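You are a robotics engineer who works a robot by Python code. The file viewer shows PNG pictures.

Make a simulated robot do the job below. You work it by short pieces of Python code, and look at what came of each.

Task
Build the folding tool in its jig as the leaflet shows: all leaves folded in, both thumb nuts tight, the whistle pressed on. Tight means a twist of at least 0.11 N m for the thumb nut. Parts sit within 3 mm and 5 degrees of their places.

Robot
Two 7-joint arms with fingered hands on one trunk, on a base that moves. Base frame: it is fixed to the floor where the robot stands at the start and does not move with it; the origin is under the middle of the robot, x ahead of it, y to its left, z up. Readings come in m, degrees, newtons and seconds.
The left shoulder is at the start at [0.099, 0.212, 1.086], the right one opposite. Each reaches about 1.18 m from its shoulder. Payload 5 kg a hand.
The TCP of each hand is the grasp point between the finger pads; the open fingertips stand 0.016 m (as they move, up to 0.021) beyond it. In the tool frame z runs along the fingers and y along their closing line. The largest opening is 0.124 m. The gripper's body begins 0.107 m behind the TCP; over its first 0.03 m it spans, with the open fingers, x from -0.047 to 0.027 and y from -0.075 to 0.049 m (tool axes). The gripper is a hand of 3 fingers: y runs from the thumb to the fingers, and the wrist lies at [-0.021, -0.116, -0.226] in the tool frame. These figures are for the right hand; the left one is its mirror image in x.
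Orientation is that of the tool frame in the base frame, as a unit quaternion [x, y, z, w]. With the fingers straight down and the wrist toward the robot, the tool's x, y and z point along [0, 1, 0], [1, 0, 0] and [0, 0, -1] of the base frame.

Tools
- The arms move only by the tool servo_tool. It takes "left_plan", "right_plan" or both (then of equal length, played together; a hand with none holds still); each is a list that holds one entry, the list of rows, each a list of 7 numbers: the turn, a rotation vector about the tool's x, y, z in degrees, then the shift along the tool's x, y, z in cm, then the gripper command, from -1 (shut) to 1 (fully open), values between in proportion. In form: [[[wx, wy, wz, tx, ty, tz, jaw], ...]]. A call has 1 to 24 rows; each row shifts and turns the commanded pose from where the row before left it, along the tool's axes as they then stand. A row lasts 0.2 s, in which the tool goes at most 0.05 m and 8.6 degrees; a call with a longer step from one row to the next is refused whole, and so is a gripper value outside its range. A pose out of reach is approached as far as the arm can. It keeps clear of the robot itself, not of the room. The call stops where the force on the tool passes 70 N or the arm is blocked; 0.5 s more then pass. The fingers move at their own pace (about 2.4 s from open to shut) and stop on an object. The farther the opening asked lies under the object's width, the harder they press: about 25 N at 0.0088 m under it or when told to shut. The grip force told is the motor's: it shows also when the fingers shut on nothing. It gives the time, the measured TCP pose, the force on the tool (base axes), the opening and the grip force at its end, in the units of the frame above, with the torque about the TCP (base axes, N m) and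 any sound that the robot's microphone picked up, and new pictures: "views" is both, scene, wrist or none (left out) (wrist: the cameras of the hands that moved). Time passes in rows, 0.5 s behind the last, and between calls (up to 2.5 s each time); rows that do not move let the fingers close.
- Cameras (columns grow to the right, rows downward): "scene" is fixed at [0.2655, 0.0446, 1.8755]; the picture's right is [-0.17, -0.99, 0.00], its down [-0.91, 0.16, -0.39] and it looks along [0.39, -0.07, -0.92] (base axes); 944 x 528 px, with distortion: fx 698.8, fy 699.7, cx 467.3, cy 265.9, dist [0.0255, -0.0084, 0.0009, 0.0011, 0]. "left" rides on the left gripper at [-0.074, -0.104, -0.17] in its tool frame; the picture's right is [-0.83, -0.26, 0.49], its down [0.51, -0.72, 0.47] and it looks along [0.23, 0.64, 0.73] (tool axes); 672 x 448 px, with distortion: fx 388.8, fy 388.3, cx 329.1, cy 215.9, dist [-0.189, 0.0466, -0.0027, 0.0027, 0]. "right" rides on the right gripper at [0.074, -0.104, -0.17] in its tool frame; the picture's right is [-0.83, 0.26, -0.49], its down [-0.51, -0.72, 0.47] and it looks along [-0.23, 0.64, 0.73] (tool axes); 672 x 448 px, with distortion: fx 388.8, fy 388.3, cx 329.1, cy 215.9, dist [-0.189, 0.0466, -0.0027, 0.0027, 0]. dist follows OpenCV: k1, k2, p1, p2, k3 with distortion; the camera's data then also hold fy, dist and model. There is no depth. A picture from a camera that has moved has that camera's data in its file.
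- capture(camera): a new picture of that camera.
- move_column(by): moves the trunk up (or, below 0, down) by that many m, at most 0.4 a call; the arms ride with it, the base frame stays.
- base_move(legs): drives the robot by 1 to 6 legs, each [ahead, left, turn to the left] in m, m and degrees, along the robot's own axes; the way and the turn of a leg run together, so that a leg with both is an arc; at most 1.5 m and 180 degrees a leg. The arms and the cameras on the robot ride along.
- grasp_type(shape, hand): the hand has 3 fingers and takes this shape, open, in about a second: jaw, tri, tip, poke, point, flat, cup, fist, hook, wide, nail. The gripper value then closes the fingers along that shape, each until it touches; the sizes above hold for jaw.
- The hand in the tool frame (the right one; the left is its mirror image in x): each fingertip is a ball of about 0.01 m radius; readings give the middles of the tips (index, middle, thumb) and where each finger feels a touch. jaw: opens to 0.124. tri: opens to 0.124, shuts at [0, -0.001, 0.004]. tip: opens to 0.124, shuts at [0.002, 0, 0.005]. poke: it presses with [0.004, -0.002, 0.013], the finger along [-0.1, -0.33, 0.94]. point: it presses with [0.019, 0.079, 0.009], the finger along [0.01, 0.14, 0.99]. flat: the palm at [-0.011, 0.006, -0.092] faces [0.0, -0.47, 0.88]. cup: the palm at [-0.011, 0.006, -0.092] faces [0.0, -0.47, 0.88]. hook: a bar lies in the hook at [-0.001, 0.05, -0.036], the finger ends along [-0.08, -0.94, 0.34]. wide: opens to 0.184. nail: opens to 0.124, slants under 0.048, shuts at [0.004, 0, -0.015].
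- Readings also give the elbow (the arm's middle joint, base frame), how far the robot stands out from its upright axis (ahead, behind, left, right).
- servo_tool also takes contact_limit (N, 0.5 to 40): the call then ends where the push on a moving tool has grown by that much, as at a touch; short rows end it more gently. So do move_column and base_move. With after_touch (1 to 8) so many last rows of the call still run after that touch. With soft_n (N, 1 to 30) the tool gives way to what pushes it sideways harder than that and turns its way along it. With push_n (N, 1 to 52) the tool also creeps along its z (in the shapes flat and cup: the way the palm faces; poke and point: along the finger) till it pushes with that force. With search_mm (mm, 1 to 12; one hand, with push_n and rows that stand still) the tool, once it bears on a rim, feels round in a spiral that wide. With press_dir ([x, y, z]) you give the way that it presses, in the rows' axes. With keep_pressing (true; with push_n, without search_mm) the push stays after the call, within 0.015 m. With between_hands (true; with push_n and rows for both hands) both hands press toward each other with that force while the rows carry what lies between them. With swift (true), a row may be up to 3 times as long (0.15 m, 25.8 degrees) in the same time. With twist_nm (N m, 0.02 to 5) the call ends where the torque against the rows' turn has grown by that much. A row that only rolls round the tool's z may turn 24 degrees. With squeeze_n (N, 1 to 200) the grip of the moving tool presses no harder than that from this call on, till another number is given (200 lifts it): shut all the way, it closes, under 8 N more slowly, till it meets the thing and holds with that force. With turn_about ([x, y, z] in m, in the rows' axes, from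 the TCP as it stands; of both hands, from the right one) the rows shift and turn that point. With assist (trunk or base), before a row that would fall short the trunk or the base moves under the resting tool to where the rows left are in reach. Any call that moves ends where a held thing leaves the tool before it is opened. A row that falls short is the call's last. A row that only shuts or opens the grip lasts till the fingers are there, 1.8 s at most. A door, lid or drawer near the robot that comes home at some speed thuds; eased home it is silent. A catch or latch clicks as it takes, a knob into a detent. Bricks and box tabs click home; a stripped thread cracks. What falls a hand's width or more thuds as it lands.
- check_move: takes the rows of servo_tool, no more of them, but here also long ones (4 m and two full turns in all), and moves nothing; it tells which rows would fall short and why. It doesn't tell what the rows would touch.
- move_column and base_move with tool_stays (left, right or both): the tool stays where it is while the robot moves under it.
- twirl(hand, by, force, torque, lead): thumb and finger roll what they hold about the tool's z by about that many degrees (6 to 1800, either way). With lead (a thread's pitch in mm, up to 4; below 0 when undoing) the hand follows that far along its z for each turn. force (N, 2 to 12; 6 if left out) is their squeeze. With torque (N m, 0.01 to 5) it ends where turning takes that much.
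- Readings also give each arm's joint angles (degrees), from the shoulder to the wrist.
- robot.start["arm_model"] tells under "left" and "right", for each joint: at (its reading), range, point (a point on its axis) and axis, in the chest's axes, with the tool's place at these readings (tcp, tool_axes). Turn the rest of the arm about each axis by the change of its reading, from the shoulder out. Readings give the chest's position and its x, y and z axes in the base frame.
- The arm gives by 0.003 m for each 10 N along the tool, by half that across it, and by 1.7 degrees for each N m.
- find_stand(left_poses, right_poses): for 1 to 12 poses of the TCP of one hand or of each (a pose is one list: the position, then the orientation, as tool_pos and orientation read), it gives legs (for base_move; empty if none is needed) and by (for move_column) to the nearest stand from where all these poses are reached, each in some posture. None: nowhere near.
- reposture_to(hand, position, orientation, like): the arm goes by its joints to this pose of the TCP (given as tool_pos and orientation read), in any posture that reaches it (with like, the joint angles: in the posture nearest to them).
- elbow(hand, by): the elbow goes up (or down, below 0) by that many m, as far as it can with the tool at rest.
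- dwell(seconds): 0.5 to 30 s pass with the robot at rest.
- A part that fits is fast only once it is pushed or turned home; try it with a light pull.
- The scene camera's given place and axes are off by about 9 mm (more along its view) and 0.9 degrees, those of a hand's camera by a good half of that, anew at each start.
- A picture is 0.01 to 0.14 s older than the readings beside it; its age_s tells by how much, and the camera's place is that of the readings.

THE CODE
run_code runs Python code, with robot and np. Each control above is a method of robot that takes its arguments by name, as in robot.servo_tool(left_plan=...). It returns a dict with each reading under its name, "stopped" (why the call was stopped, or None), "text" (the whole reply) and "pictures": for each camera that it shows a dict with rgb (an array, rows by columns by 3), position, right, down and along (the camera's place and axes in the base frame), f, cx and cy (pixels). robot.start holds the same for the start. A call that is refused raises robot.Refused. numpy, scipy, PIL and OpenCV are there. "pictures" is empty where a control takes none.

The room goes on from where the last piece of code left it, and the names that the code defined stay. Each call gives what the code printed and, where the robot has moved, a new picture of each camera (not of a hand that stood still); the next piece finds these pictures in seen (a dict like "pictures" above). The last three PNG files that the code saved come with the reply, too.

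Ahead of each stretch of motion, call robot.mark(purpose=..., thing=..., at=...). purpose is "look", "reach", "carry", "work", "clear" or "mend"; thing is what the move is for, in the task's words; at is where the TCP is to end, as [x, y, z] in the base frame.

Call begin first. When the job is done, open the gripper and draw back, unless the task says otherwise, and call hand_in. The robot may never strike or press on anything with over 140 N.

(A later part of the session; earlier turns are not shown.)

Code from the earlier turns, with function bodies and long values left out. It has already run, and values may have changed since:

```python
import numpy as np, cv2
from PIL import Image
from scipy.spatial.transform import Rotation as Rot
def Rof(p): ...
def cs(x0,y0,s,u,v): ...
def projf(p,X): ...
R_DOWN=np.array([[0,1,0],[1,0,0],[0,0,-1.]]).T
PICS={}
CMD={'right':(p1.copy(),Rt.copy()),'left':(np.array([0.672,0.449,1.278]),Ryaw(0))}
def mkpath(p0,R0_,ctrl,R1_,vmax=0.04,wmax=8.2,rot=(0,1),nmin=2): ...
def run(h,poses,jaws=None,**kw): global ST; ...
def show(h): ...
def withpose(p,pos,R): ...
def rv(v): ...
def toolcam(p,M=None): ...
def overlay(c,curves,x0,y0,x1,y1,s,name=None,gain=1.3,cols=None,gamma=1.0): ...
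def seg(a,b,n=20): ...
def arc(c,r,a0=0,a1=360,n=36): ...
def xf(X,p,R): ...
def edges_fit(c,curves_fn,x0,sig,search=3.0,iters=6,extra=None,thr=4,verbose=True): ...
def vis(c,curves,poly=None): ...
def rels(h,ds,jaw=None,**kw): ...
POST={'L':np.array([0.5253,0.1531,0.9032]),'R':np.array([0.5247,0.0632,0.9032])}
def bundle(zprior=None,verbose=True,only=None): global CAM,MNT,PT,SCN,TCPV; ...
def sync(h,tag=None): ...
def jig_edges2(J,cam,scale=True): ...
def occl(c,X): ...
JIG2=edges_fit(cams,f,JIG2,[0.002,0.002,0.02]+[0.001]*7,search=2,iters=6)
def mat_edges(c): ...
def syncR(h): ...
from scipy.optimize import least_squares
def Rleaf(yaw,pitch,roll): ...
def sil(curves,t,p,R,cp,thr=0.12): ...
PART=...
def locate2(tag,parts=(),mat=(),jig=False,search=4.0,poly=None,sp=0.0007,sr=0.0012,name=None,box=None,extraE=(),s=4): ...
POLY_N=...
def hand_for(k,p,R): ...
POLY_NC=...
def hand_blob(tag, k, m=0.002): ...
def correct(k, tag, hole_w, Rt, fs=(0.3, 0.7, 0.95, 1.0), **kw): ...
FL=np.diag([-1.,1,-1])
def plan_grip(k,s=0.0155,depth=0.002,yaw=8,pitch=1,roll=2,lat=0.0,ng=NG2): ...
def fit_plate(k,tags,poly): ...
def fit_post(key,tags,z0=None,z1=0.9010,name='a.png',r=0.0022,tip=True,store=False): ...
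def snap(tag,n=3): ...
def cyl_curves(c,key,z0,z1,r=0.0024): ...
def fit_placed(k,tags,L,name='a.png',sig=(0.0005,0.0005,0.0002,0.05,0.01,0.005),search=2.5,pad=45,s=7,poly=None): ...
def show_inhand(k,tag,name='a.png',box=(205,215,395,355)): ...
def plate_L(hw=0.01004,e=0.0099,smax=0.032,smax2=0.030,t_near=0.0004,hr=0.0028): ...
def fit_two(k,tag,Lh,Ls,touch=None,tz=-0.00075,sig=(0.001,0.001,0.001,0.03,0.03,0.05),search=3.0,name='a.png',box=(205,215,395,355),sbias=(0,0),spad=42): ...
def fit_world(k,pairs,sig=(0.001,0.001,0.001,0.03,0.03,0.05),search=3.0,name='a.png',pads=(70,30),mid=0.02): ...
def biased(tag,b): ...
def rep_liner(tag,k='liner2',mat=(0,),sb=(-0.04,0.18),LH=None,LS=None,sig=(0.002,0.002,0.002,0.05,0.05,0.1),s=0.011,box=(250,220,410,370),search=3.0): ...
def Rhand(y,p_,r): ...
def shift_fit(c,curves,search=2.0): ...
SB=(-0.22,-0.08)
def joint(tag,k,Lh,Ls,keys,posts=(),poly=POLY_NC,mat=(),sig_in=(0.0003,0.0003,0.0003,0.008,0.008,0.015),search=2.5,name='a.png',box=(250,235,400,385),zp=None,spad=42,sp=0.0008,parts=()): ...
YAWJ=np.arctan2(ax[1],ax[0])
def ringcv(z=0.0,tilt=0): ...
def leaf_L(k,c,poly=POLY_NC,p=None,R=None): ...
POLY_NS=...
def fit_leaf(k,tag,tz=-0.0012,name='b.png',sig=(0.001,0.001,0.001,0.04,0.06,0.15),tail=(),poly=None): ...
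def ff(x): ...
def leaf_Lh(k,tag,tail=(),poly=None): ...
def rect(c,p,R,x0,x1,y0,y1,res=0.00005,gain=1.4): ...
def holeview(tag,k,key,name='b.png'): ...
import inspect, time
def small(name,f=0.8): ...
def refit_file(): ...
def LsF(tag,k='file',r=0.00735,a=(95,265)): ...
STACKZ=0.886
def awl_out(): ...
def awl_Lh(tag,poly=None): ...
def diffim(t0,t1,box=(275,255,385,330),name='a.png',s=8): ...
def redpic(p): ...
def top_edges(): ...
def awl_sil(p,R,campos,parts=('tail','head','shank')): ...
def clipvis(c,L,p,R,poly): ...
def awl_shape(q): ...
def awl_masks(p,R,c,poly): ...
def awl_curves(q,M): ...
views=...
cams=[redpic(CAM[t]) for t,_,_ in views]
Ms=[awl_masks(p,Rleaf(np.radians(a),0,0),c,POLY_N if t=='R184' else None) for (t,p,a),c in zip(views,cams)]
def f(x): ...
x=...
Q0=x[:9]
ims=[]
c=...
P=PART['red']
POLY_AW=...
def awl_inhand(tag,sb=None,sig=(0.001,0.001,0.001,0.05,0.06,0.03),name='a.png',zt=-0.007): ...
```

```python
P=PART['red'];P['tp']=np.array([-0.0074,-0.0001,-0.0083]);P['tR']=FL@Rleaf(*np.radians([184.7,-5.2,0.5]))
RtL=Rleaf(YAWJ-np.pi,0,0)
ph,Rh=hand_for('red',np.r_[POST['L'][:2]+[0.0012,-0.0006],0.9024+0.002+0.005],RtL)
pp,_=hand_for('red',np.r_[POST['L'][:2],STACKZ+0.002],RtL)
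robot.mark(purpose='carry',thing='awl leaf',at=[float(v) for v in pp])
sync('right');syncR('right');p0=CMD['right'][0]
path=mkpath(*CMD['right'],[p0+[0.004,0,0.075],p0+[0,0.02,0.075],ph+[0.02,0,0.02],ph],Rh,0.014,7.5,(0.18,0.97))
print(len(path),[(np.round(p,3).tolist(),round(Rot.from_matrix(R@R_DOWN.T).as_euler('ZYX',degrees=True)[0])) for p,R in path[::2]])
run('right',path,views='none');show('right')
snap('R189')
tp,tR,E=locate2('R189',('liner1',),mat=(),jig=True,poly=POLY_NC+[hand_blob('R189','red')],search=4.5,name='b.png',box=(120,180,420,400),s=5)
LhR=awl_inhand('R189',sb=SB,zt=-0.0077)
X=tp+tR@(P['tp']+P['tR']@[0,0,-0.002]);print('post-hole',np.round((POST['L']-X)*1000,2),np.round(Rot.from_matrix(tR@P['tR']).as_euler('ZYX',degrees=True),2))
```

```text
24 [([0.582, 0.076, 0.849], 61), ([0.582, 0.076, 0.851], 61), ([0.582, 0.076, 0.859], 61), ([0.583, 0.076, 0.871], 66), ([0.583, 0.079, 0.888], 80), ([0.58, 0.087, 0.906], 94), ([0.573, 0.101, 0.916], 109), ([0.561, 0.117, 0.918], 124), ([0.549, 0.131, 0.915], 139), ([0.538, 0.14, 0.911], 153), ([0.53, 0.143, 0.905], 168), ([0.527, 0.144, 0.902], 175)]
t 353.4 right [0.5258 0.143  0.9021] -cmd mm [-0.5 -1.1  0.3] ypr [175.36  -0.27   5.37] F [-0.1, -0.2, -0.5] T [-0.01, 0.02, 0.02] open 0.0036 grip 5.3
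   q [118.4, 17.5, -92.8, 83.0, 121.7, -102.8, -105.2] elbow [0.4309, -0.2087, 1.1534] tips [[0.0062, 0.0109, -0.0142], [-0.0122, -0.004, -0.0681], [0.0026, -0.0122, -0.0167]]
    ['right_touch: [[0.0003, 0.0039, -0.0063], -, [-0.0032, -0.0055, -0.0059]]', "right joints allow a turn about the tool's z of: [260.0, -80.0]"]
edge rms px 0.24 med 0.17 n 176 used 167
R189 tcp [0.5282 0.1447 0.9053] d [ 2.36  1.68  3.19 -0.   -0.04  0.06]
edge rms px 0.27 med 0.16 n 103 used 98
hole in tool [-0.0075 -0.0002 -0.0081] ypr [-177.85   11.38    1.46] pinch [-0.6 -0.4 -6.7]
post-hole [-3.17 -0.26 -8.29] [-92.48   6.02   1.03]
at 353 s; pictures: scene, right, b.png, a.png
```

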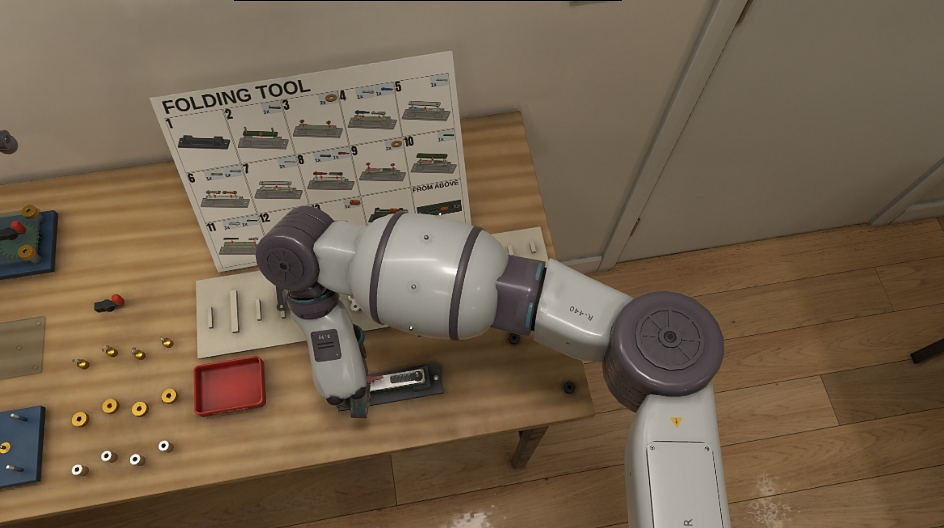

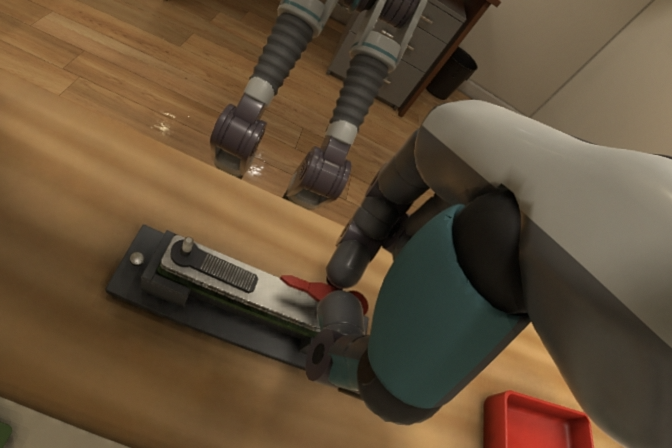

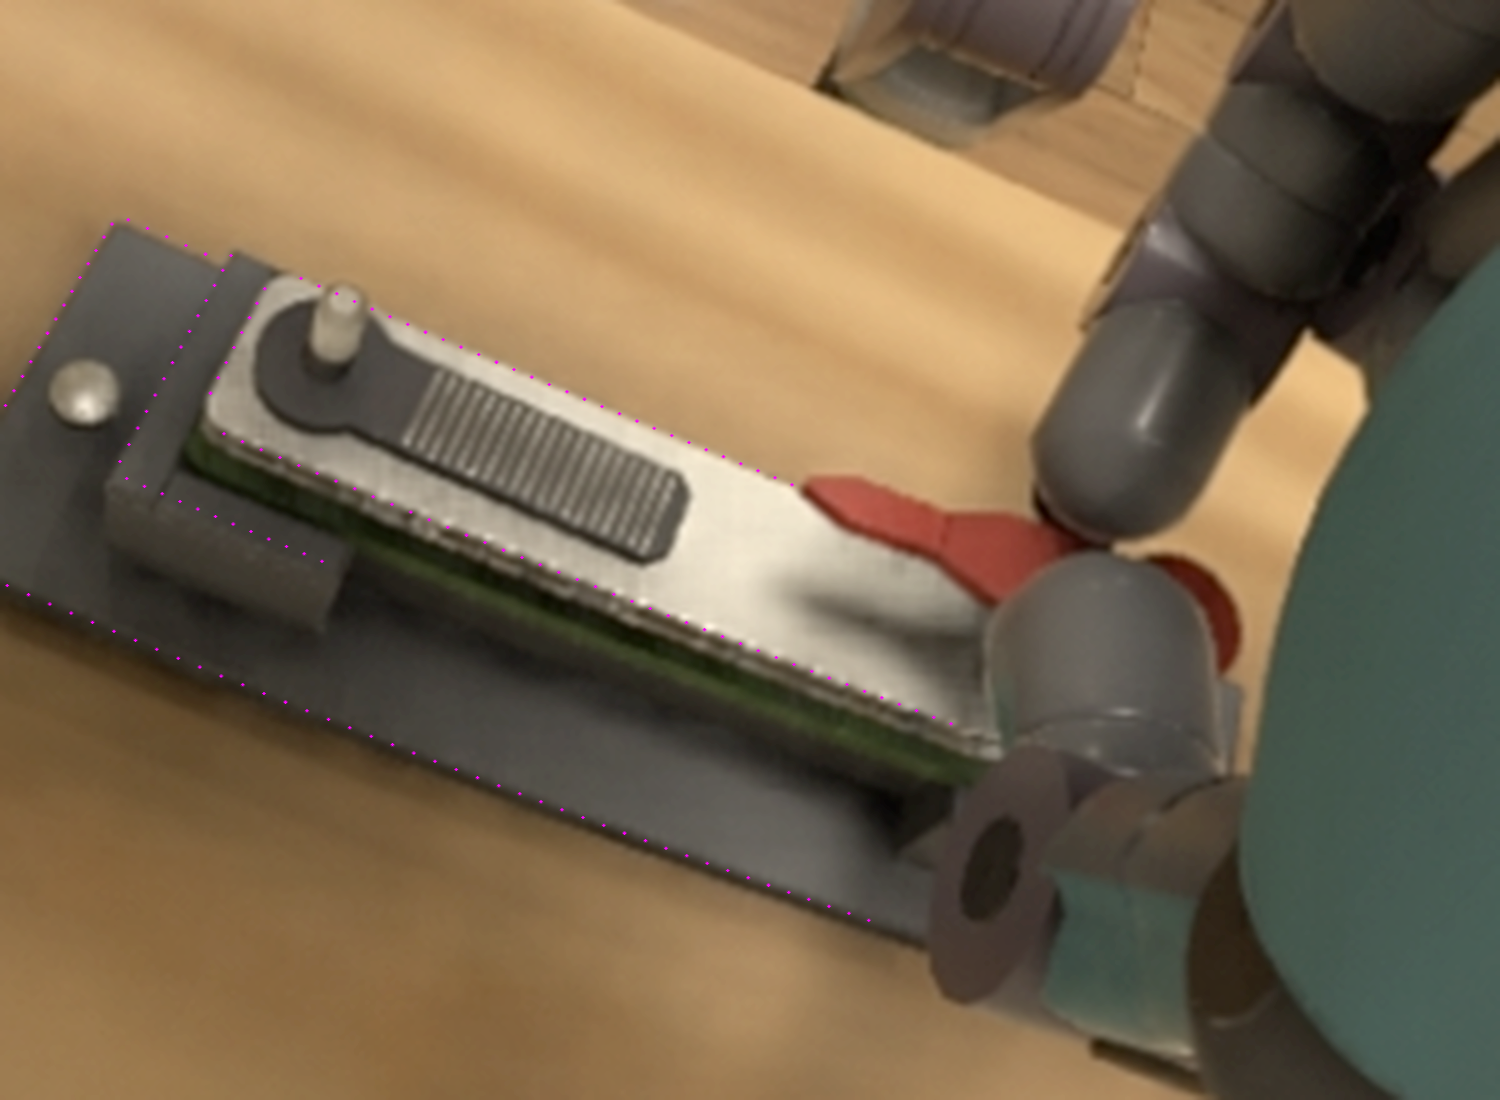

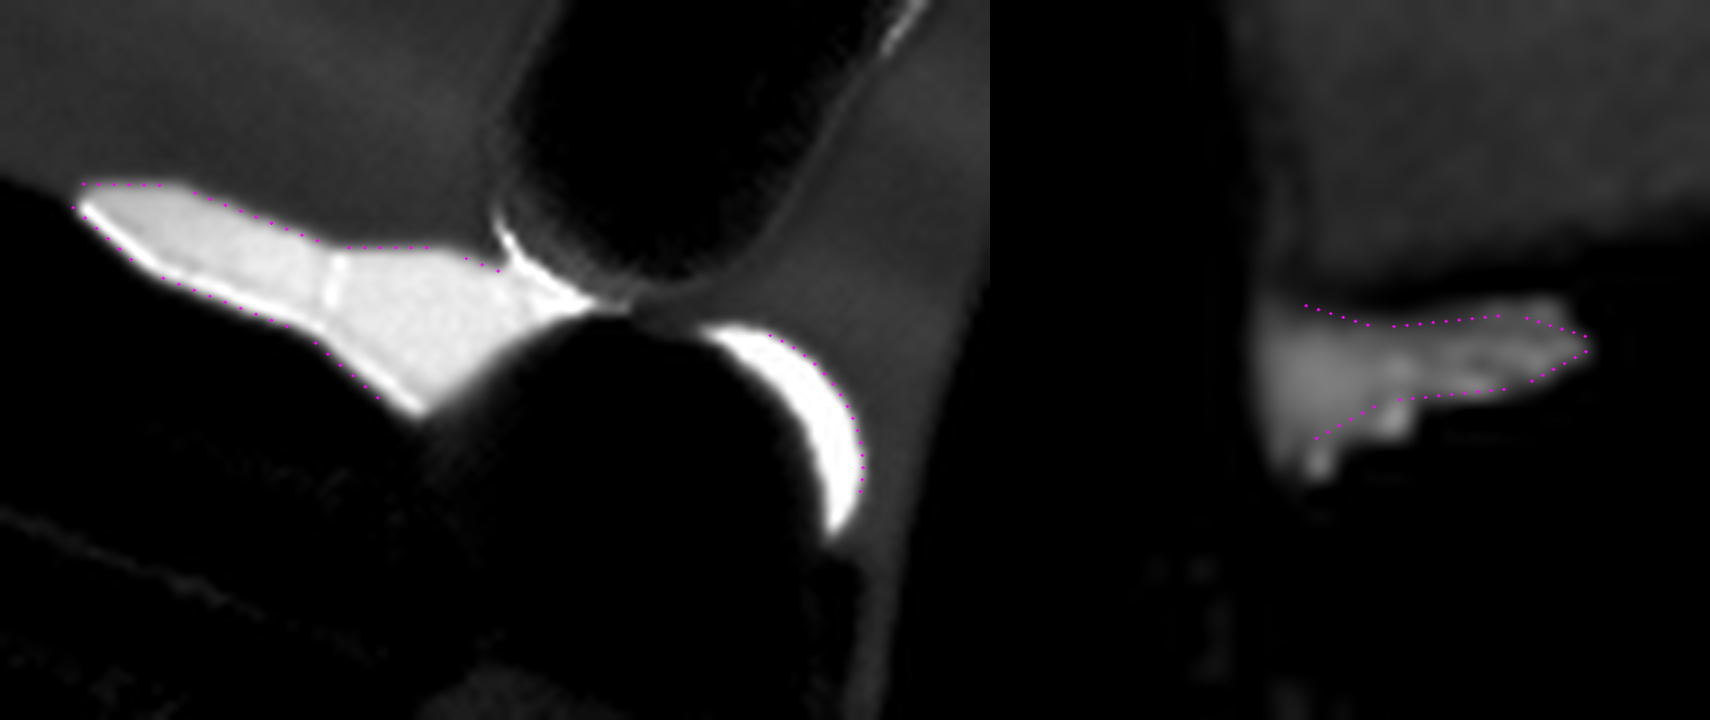

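```python
def tipcurves(X,c,z0,r=0.0025):
    d=X-c['position'];n=np.array([-d[1],d[0],0]);n/=np.linalg.norm(n)
    return [seg(np.r_[X[:2],z0]+sg*r*n,np.r_[X[:2],X[2]-0.0015]+sg*r*n,8) for sg in (1,-1)]
ims=[]
for t in ('R182','R183','R184','R188','R189','R177'):
    tp,tR,E=locate2(t,(),mat=(0,) if t!='R189' else (),jig=True,poly=POLY_NC+([hand_blob(t,'red')] if t=='R189' else []),search=4.5)
    row=[]
    for key in 'LR':
        c=CAM[t];u,v=np.round(projf(c,POST[key]-[0,0,0.004])[0]).astype(int);u=int(np.clip(u,15,656));v=int(np.clip(v,15,432))
        row.append(overlay(c,[arc(POST[key],0.0016,0,360,16),arc(np.r_[POST[key][:2],0.886 if key=='L' else 0.8885],0.0027,0,360,16)],u-15,v-15,u+15,v+15,10,gain=1.0,gamma=1.0))
    ims.append(np.vstack(row))
Image.fromarray(np.hstack(ims)).save('a.png')
```

```text
edge rms px 0.27 med 0.23 n 289 used 286
R182 tcp [0.5807 0.069  0.9288] d [ 0.15  0.1   1.32  0.09 -0.22  0.05]
edge rms px 0.15 med 0.11 n 171 used 165
R183 tcp [0.5798 0.0765 0.8599] d [-0.51  0.46  1.61  0.16 -0.07  0.12]
edge rms px 0.15 med 0.11 n 173 used 167
R184 tcp [0.5817 0.0751 0.8462] d [-0.71 -0.62  1.9   0.18 -0.07  0.12]
edge rms px 0.14 med 0.09 n 171 used 166
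R188 tcp [0.5819 0.0756 0.8513] d [ 0.05  0.09  2.47  0.12 -0.11  0.16]
edge rms px 0.13 med 0.10 n 98 used 77
R189 tcp [0.5255 0.1439 0.9017] d [-0.28  0.91 -0.36  0.01 -0.    0.06]
edge rms px 0.14 med 0.11 n 194 used 194
R177 tcp [ 0.6858 -0.0434  0.8724] d [ 0.35 -0.13  0.87  0.09 -0.01  0.04]
at 353 s; pictures: a.png
```

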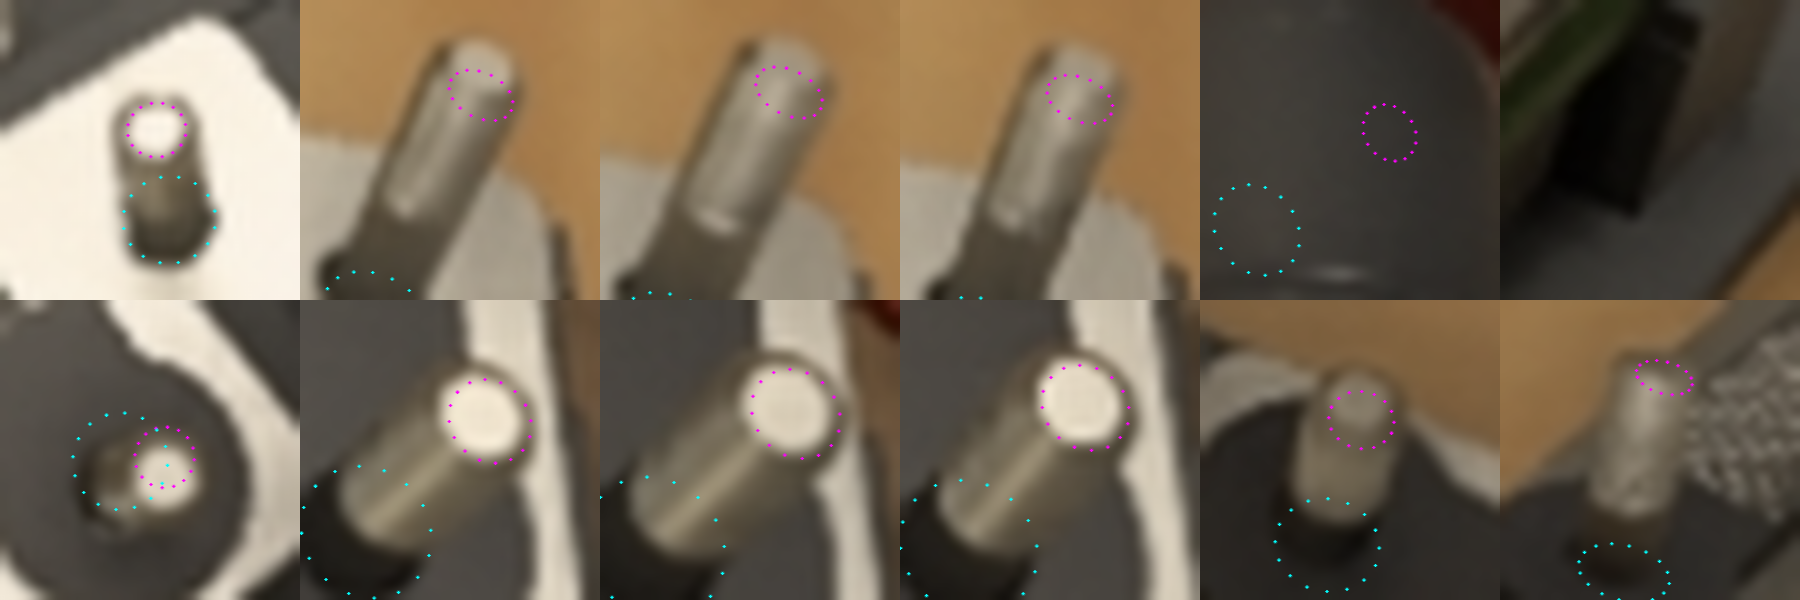

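```python
def measure(c,X,sr=2.0):
    im=cv2.GaussianBlur(c['rgb'].astype(np.float32),(0,0),0.5)
    uv=projf(c,X);t=np.gradient(uv,axis=0);t/=np.linalg.norm(t,axis=1)[:,None]+1e-12;n=np.stack([-t[:,1],t[:,0]],1)
    s=np.arange(-sr-0.5,sr+0.51,0.125);P_=(uv[:,None,:]+s[None,:,None]*n[:,None,:]).astype(np.float32)
    pr=cv2.remap(im,P_[...,0],P_[...,1],cv2.INTER_CUBIC);g=np.linalg.norm(pr[:,8:]-pr[:,:-8],axis=2);ss=s[4:-4]
    k=g.argmax(1);gm=g.max(1);ok=(gm>5)&(k>0)&(k<len(ss)-1)
    wt=np.clip(g-0.75*gm[:,None],0,None)*(np.abs(ss[None,:]-ss[k][:,None])<1.0);off=(wt*ss).sum(1)/(wt.sum(1)+1e-9)
    return uv+off[:,None]*n,n,ok*np.minimum(1,gm/25.)
TIPS={}
for t,key,a,b in [('R182','L',157,130),('R182','R',168,178),('R183','L',182,65),('R183','R',182,116),('R184','L',190,62),('R184','R',187,109),('R188','L',185,70),('R188','R',180,103),('R189','R',161,105),('R177','R',155,72)]:
    u,v=np.round(projf(CAM[t],POST[key]-[0,0,0.004])[0]).astype(int);u=int(np.clip(u,15,656));v=int(np.clip(v,15,432))
    TIPS.setdefault(t,{})[key]=np.array(cs(u-15,v-15,10,a,b))
BV=['R182','R183','R184','R188','R189','R177','R178','R166','R160','R176','R172','R153','R146','R151','R134','R141']
OBS={}
for t in BV:
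    pl=POLY_N+([hand_blob(t,'red')] if t=='R189' else [])
    if t=='R160': pl=pl+[[(188,205),(400,290),(400,340),(185,255)]]
    if t in('R172','R146','R151','R141'): pl=pl+[[(285,262),(340,262),(380,330),(285,310)]]
    c0=CAM[t];E=jig_edges2(JIG2,c0);ms=[k&~occl(c0,X) for k,X in zip(vis(c0,E,pl),E)]
    E2=mat_edges(c0)[:1];ms+=vis(c0,E2,pl);E=E+E2
    T=[measure(c0,X) for X in E];X=np.vstack(E)
    w=np.concatenate([q[2]*m for q,m in zip(T,ms)])*(np.linalg.norm(X-c0['position'],axis=1)<0.36)
    k=w>0;OBS[t]=(k,np.vstack([q[0] for q in T])[k],np.vstack([q[1] for q in T])[k],w[k])
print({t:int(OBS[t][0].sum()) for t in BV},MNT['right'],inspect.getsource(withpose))
MA,MB=[np.r_[PT[k][:2],0.8551] for k in ('mNL','mNR')]
def ba_res(x,verbose=False):
    m=(MNT['right'][0]+x[:3],rv(x[3:6])@MNT['right'][1]);J=np.array(JIG2)+x[6:16];r=[]
    PL=POST['L']+[x[16],x[17],x[20]];PR=POST['R']+[x[18],x[19],x[20]]
    me=seg(MA+[x[21],0,x[23]],MB+[x[22],0,x[23]],140)[1:-1]
    for i,t in enumerate(BV):
        p=PICS[t];d=x[24+6*i:30+6*i];tp=p['tp']+d[:3];tR=rv(d[3:])@p['tR'];c=withpose(p,tp+tR@m[0],tR@m[1])
        k,uv,n,w=OBS[t];X=np.vstack(jig_edges2(J,CAM[t])+[me])[k]
        e=((projf(c,X)-uv)*n).sum(1)*w/0.4;r.append(0.5*np.sign(e)*np.sqrt(np.log1p(e*e)))
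        for key,q in TIPS.get(t,{}).items():
            e2=projf(c,PL if key=='L' else PR)[0]-q;r.append(e2/0.3)
            if verbose: print('  ',t,key,np.round(e2,2))
        if verbose: print(t,np.round(d*[1e3,1e3,1e3,57.3,57.3,57.3],2),'rms',np.round(np.sqrt(np.mean(e**2))*0.4,2))
    r.append([(np.linalg.norm(PL-PR)-0.09)/0.0001])
    return np.concatenate(r+[x/SIG])
SIG=np.r_[[0.001]*3,[0.004]*3,[0.002,0.002,0.005,0.001,0.001,0.002,0.001,0.001,0.002,0.002],[0.002]*5,[0.002]*3,np.tile([0.0006]*3+[0.002]*3,len(BV))]
t0=time.time();xb=np.zeros(len(SIG))
s=least_squares(ba_res,xb,x_scale=SIG,max_nfev=12);xb=s.x;print(time.time()-t0,s.cost)
ba_res(xb,True);print('mount',np.round(xb[:6]*[1e3,1e3,1e3,57.3,57.3,57.3],2),'\njig',np.round(np.array(JIG2)+xb[6:16],4),'\nposts',np.round(xb[16:21]*1000,2),'mat',np.round(xb[21:24]*1000,2))
```

```text
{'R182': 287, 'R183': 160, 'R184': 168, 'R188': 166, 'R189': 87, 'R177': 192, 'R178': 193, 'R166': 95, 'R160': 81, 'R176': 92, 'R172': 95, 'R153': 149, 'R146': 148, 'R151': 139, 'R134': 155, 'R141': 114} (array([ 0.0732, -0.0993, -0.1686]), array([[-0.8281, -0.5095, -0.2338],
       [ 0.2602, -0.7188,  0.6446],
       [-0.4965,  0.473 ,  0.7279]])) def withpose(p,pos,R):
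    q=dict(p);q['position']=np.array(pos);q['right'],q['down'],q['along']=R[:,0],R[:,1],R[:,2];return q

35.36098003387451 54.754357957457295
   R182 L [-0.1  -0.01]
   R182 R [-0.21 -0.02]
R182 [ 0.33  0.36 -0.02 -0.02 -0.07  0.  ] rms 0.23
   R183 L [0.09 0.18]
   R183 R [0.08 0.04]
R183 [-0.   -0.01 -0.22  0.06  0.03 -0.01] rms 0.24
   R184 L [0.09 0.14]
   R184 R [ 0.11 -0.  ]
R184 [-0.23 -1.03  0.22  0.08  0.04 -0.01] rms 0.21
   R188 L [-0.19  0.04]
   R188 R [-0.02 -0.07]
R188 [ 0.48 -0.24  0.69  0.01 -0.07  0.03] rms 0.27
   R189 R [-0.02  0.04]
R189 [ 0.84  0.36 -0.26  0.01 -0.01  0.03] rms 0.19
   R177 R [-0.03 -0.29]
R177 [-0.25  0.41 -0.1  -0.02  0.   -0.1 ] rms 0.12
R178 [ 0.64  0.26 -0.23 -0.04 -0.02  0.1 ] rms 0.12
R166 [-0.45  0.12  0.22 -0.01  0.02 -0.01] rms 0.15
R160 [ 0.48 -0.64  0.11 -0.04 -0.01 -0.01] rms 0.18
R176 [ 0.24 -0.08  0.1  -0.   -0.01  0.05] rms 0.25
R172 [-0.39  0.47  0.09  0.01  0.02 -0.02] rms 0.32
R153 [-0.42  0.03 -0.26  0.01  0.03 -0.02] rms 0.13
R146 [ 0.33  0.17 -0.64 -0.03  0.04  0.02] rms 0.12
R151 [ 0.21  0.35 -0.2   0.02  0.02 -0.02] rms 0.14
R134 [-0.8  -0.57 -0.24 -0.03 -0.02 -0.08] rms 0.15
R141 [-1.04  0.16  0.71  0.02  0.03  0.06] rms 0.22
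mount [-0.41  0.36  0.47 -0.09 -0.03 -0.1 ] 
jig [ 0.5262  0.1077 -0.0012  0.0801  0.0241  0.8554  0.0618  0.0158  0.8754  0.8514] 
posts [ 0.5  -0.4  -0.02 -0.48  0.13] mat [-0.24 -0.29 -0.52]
at 353 s; pictures: none, as the robot has not moved
```

```python
OLD=dict(MNT=MNT['right'],JIG2=np.array(JIG2).copy(),POST={k:v.copy() for k,v in POST.items()},PT={k:np.array(v).copy() for k,v in PT.items()},SB=SB)
MNT['right']=(MNT['right'][0]+xb[:3],rv(xb[3:6])@MNT['right'][1]);JIG2=np.array(JIG2)+xb[6:16]
POST['L']=POST['L']+[xb[16],xb[17],xb[20]];POST['R']=POST['R']+[xb[18],xb[19],xb[20]]
PT['mNL']=np.array(PT['mNL'])+[xb[21],0,0];PT['mNR']=np.array(PT['mNR'])+[xb[22],0,0];MATZ=0.8551+xb[23]
def mat_edges(c):
    NL,NR,FL_,FR=[np.r_[PT[k][:2],MATZ] for k in ('mNL','mNR','mFL','mFR')]
    return [seg(a,b,n)[1:-1] for a,b,n in ((NL,NR,140),(FL_,FR,140),(NR,FR,40),(NL,FL_,40))]
YAWJ=np.arctan2(*(POST['L']-POST['R'])[1::-1]);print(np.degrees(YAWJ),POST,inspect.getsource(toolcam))
for i,t in enumerate(BV):
    p=PICS[t];d=xb[24+6*i:30+6*i];tp=p['tp']+d[:3];tR=rv(d[3:])@p['tR'];m=MNT['right'];CAM[t]=withpose(p,tp+tR@m[0],tR@m[1]);TCPV[t]=(tp,tR)
for t in ('SR177','SR178','SR170'):
    c=CAM[t];E=[X[~occl(c,X)] for X in jig_edges2(JIG2,c)];E=[X for X in E if len(X)>3];print(shift_fit(c,E)[0])
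P=PART['liner1']
L183=[seg([-0.006,-0.0099,0],[0.096,-0.0099,0],40),seg([0.096,0.0099,0],[-0.006,0.0099,0],40),seg([-0.0099,0.006,0],[-0.0099,-0.006,0],8),seg([0.0999,-0.006,0],[0.0999,0.006,0],8)]
fit_world('liner1',[('R182',L183),('R183',L183)],sig=(0.001,0.001,0.001,0.01,0.005,0.005),pads=(120,40),mid=0.045)
```

```text
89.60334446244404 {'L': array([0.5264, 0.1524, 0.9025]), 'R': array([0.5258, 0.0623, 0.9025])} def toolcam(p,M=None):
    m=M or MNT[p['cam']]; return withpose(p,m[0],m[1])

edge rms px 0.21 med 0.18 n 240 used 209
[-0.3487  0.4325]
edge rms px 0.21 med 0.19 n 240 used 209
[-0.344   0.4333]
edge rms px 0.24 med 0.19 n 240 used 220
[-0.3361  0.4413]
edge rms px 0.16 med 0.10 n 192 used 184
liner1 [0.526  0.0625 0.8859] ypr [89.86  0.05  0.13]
at 353 s; pictures: a.png
```

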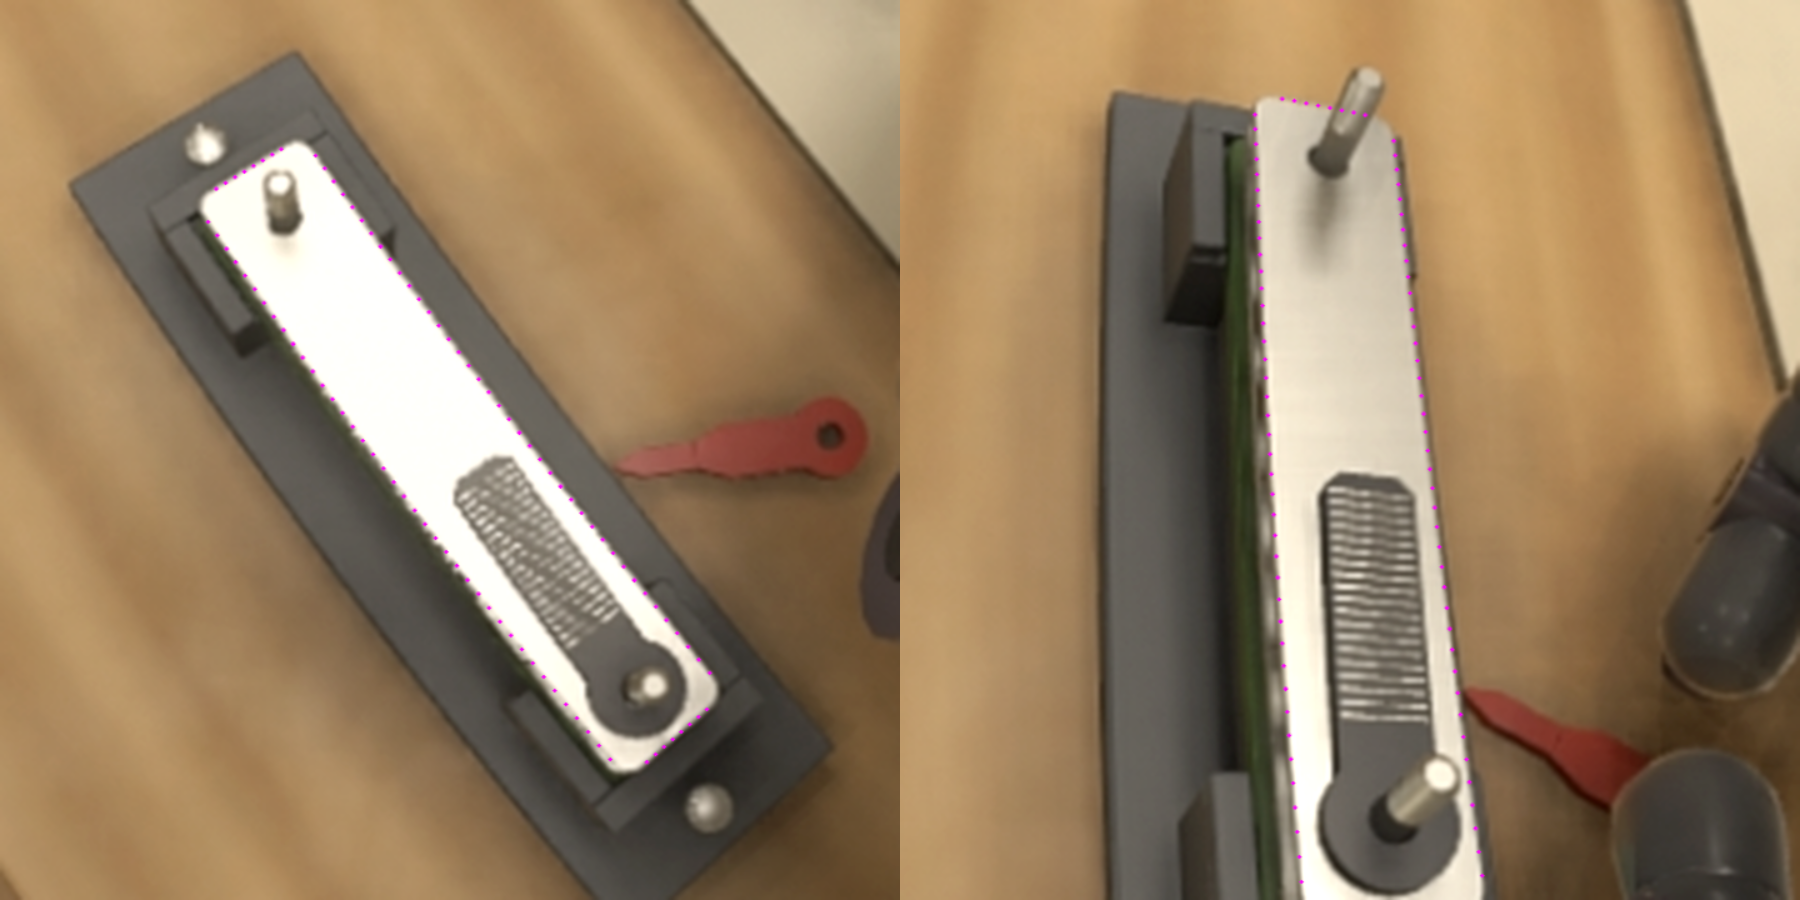

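```python
P=PART['liner1']
for t in ('SR177','SR182','SR188'):
    print(shift_fit(CAM[t],[xf(X,P['p'],P['R']) for X in L183])[0])
SB=(-0.3,0.35)
def awl_joint(tag,name='a.png',sig_in=(0.0005,0.0005,0.0005,0.03,0.04,0.02),zt=-0.0073,useS=True):
    P=PART['red'];p=PICS[tag];m=MNT['right'];pl=POLY_NC+[hand_blob(tag,'red')]
    tp0,tR0,E=locate2(tag,(),mat=(),jig=True,poly=pl,search=4.5);c0=CAM[tag];E=list(E)
    Pl=PART['liner1'];E.append(xf(seg([0.045,0.0099,0],[0.010,0.0099,0],20),Pl['p'],Pl['R']))
    E+=tipcurves(POST['R'],c0,0.8955)
    cR=redpic(c0);cS=redpic(biased('S'+tag,SB));pt,Rt=P['tp'].copy(),P['tR'].copy()
    L=awl_curves(Q0,awl_masks(pt,Rt,toolcam(p),POLY_AW))+[arc([0,0,0],Q0[0],178,268,16)]
    M=awl_masks(tp0+tR0@pt,tR0@Rt,cS,None);M=[mm if i in (3,4,5,6) else [] for i,mm in enumerate(M)];Ls=awl_curves(Q0,M)
    def st(x): return tp0+x[:3],rv(x[3:6])@tR0,pt+x[6:9],Rt@Rleaf(*x[9:12])
    def f(x):
        tp,tR,a,B=st(x);cp,cR_=tp+tR@m[0],tR@m[1];back=lambda X:((X-cp)@cR_)@Rof(c0).T+c0['position'];pw,Rw=tp+tR@a,tR@B
        return [[back(X) for X in E],[back(xf(X,pw,Rw)) for X in L]]+([[xf(X,pw,Rw) for X in Ls]] if useS else [])
    def ex(x):
        tp,tR,a,B=st(x);return np.r_[(tp-p['tp'])/0.0006,Rot.from_matrix(tR@p['tR'].T).as_rotvec()/0.0015,((a+B@[0.007,0,0])[2]-zt)/0.0004]
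    x=edges_fit([c0,cR]+([biased('S'+tag,SB)] if useS else []),f,np.zeros(12),[0.01]*3+[0.02]*3+list(sig_in),search=2.0,extra=ex)
    cv=f(x);tp,tR,P['tp'],P['tR']=st(x);TCPV[tag]=(tp,tR);pw,Rw=tp+tR@P['tp'],tR@P['tR'];P['p'],P['R']=pw,Rw
    print('tcp',tp,'-read',np.round((tp-p['tp'])*1000,2),'in hand',P['tp'],np.round(Rot.from_matrix(FL@P['tR']).as_euler('ZYX',degrees=True),2),'pinch',np.round((P['tp']+P['tR']@[0.007,0,0])*1000,1))
    d=POST['L']-(pw+Rw@[0,0,-0.002]);print('part',pw,np.round(Rot.from_matrix(Rw).as_euler('ZYX',degrees=True),2),'post - hole bottom',np.round(d*1000,2))
    i1=overlay(c0,cv[0]+cv[1],150,210,385,350,5,gain=1.2,gamma=0.9,cols=[(0,255,255)]*len(E)+[(255,0,255)]*40);ims=[i1]
    cs_=biased('S'+tag,SB);u,v=np.round(projf(cs_,pw+Rw@[0.03,0,0])[0]).astype(int)
    ims.append(overlay(cs_,[xf(X,pw,Rw) for X in Ls],u-14,v-14,u+14,v+14,25,gain=1,cols=[(255,0,255)]*40))
    CAM[tag]=withpose(p,tp+tR@m[0],tR@m[1])
    if name: Image.fromarray(np.hstack(ims)).save(name)
    return d
P=PART['red'];P['tp']=np.array([-0.0076,0.0005,-0.0082]);P['tR']=FL@Rleaf(*np.radians([184.7,-7.5,0.5]))
d=awl_joint('R189',useS=False,sig_in=(0.0005,0.0005,0.0005,0.02,0.02,0.02),name=None)
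d=awl_joint('R189')
```

```text
edge rms px 0.21 med 0.18 n 96 used 93
[-0.3745  0.2821]
edge rms px 0.19 med 0.17 n 96 used 93
[-0.3701  0.2796]
edge rms px 0.21 med 0.18 n 96 used 93
[-0.381   0.2834]
edge rms px 0.11 med 0.08 n 99 used 77
R189 tcp [0.5267 0.1434 0.9018] d [ 0.87  0.39 -0.27 -0.01 -0.    0.01]
edge rms px 0.13 med 0.10 n 197 used 172
tcp [0.5266 0.1434 0.9016] -read [ 0.83  0.45 -0.54] in hand [-0.0077  0.0004 -0.0082] [-175.57    7.62    1.31] pinch [-0.8 -0.2 -7.3]
part [0.527  0.1519 0.909 ] [-90.23   2.23   0.6 ] post - hole bottom [-0.61  0.37 -4.51]
edge rms px 0.11 med 0.08 n 99 used 77
R189 tcp [0.5267 0.1434 0.9018] d [ 0.87  0.39 -0.27 -0.01 -0.    0.01]
edge rms px 0.15 med 0.12 n 227 used 198
tcp [0.5268 0.1435 0.9018] -read [ 0.97  0.47 -0.25] in hand [-0.0076  0.0002 -0.0086] [-174.83    6.41    1.98] pinch [-0.7 -0.4 -7.8]
part [0.5273 0.1518 0.9097] [-89.47   1.05   1.17] post - hole bottom [-0.9   0.49 -5.12]
at 353 s; pictures: a.png
```

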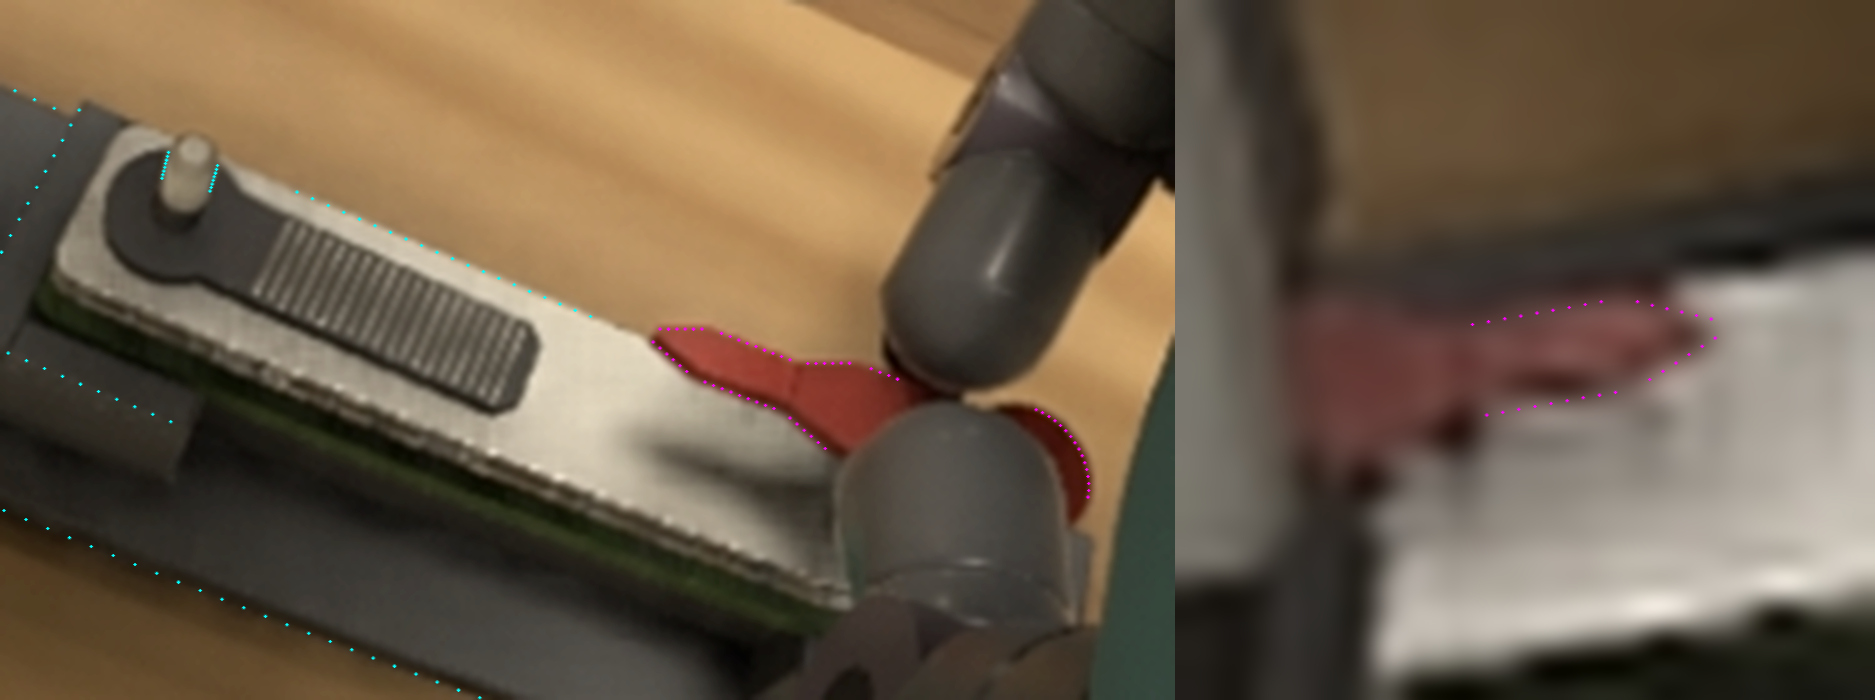

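```python
SB=(-0.35,0.3)
RtL=Rleaf(YAWJ-np.pi,np.radians(0.8),np.radians(0.8))
tgt=np.r_[POST['L'][:2]+[0.00015,-0.00005],POST['L'][2]+0.002+0.0016]
correct('red','R189',tgt,RtL,fs=(0.3,0.7,1.0),contact_limit=1.5,views='none');show('right')
snap('R190')
d=awl_joint('R190',useS=False,sig_in=(0.0003,0.0003,0.0003,0.01,0.02,0.02),name=None)
d=awl_joint('R190')
```

```text
t 354.5 right [0.5253 0.1429 0.8985] -cmd mm [-0.6 -0.8 -0.1] ypr [174.2   -0.44   7.33] F [-0.5, 0.3, 0.3] T [-0.01, 0.01, 0.03] open 0.0036 grip 5.2
   q [118.4, 16.9, -93.2, 82.4, 121.7, -103.1, -103.5] elbow [0.4343, -0.2054, 1.153] tips [[0.0062, 0.0109, -0.0142], [-0.0122, -0.004, -0.0681], [0.0026, -0.0122, -0.0167]]
    ['right_touch: [[-0.0002, 0.0039, -0.0058], -, [-0.0029, -0.0056, -0.0067]]', "right joints allow a turn about the tool's z of: [260.0, -80.0]"]
edge rms px 0.12 med 0.09 n 97 used 79
R190 tcp [0.5256 0.1442 0.8983] d [ 0.32  1.28 -0.24  0.   -0.   -0.01]
edge rms px 0.12 med 0.09 n 195 used 174
tcp [0.5256 0.1442 0.8984] -read [ 0.35  1.3  -0.08] in hand [-0.0077  0.0003 -0.0085] [-174.94    6.76    2.31] pinch [-0.7 -0.3 -7.7]
part [0.5263 0.1529 0.9058] [-90.78  -0.49   1.24] post - hole bottom [ 0.08 -0.48 -1.32]
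edge rms px 0.12 med 0.09 n 97 used 79
R190 tcp [0.5256 0.1442 0.8983] d [ 0.32  1.28 -0.24  0.   -0.   -0.01]
edge rms px 0.13 med 0.09 n 225 used 193
tcp [0.5257 0.1442 0.8985] -read [ 0.37  1.3  -0.04] in hand [-0.0077  0.0004 -0.0084] [-174.8     6.61    2.58] pinch [-0.8 -0.3 -7.6]
part [0.5262 0.1529 0.9058] [-90.63  -0.64   1.49] post - hole bottom [ 0.11 -0.49 -1.31]
at 354 s; pictures: scene, right, a.png
```

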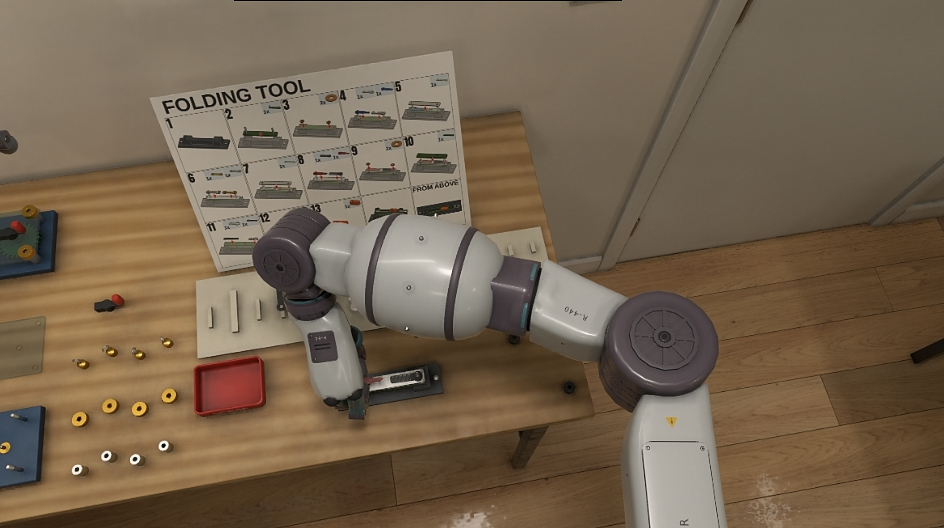

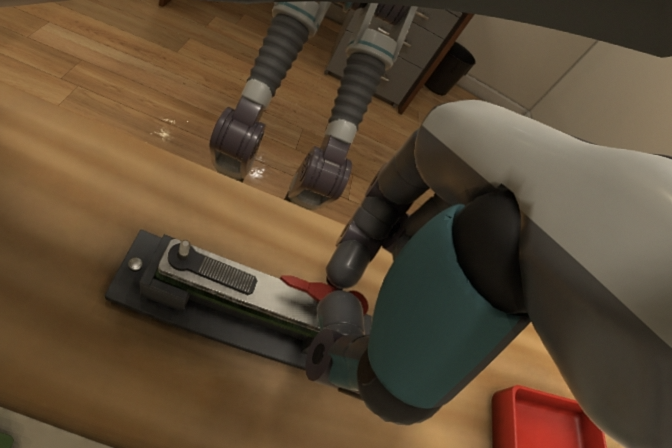

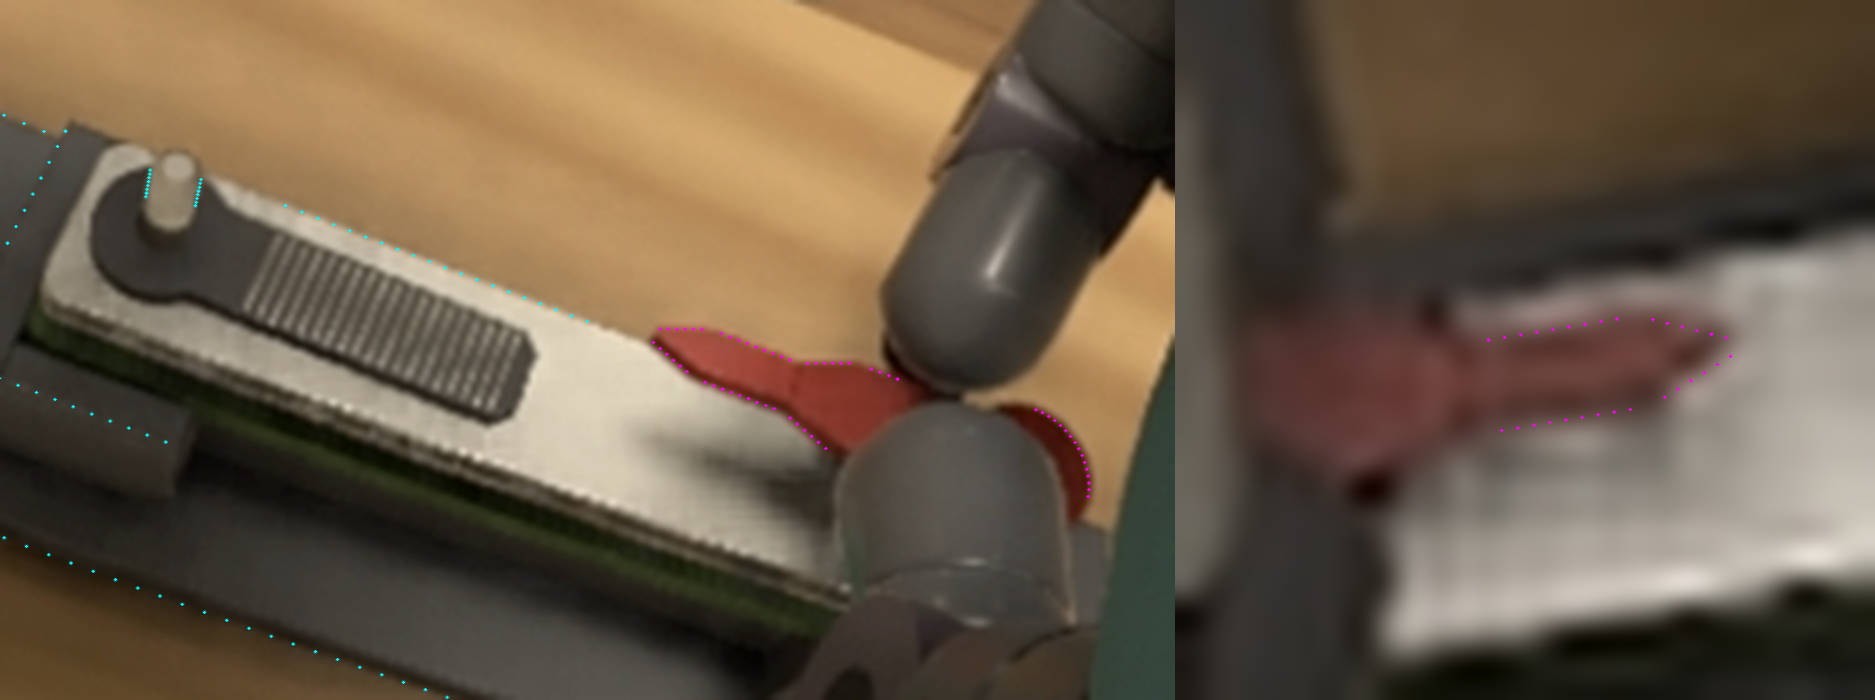

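```python
sync('right');syncR('right')
dx,dy=0.0001,-0.00045
rels('right',[(dx,dy*0.7,-0.0003),(dx,dy,-0.0009),(dx,dy,-0.0016),(dx,dy,-0.0023),(dx,dy,-0.003)],contact_limit=1.5,views='none');show('right')
snap('R191')
d=awl_joint('R191',sig_in=(0.0005,0.0005,0.0005,0.02,0.08,0.02))
diffim('R190','R191',name='b.png')
```

```text
t 355.8 right [0.527  0.144  0.8962] -cmd mm [1.6 1.5 0.7] ypr [174.29  -0.38   7.08] F [-0.1, -0.6, 0.3] T [0.02, 0.01, -0.03] open 0.0031 grip 4.7
   q [118.1, 16.9, -93.2, 82.3, 121.5, -103.0, -103.6] elbow [0.4351, -0.2062, 1.1545] tips [[0.0062, 0.0109, -0.0142], [-0.013, -0.0027, -0.0691], [0.003, -0.0146, -0.016]]
    ['right_touch: [[0.0002, 0.0035, -0.0067], -, [0.002, -0.0065, -0.0068]]', "right joints allow a turn about the tool's z of: [260.0, -80.0]"]
edge rms px 0.12 med 0.08 n 97 used 74
R191 tcp [0.5264 0.1441 0.8966] d [-0.62  0.11  0.37 -0.03  0.01 -0.04]
edge rms px 0.18 med 0.10 n 225 used 195
tcp [0.5263 0.1441 0.8962] -read [-0.69  0.08 -0.02] in hand [-0.0076  0.0003 -0.0082] [-173.03    7.24    2.01] pinch [-0.7 -0.6 -7.4]
part [0.527  0.1526 0.9034] [-88.84   0.19   0.74] post - hole bottom [-0.58 -0.25  1.11]
at 356 s; pictures: scene, a.png, b.png
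```

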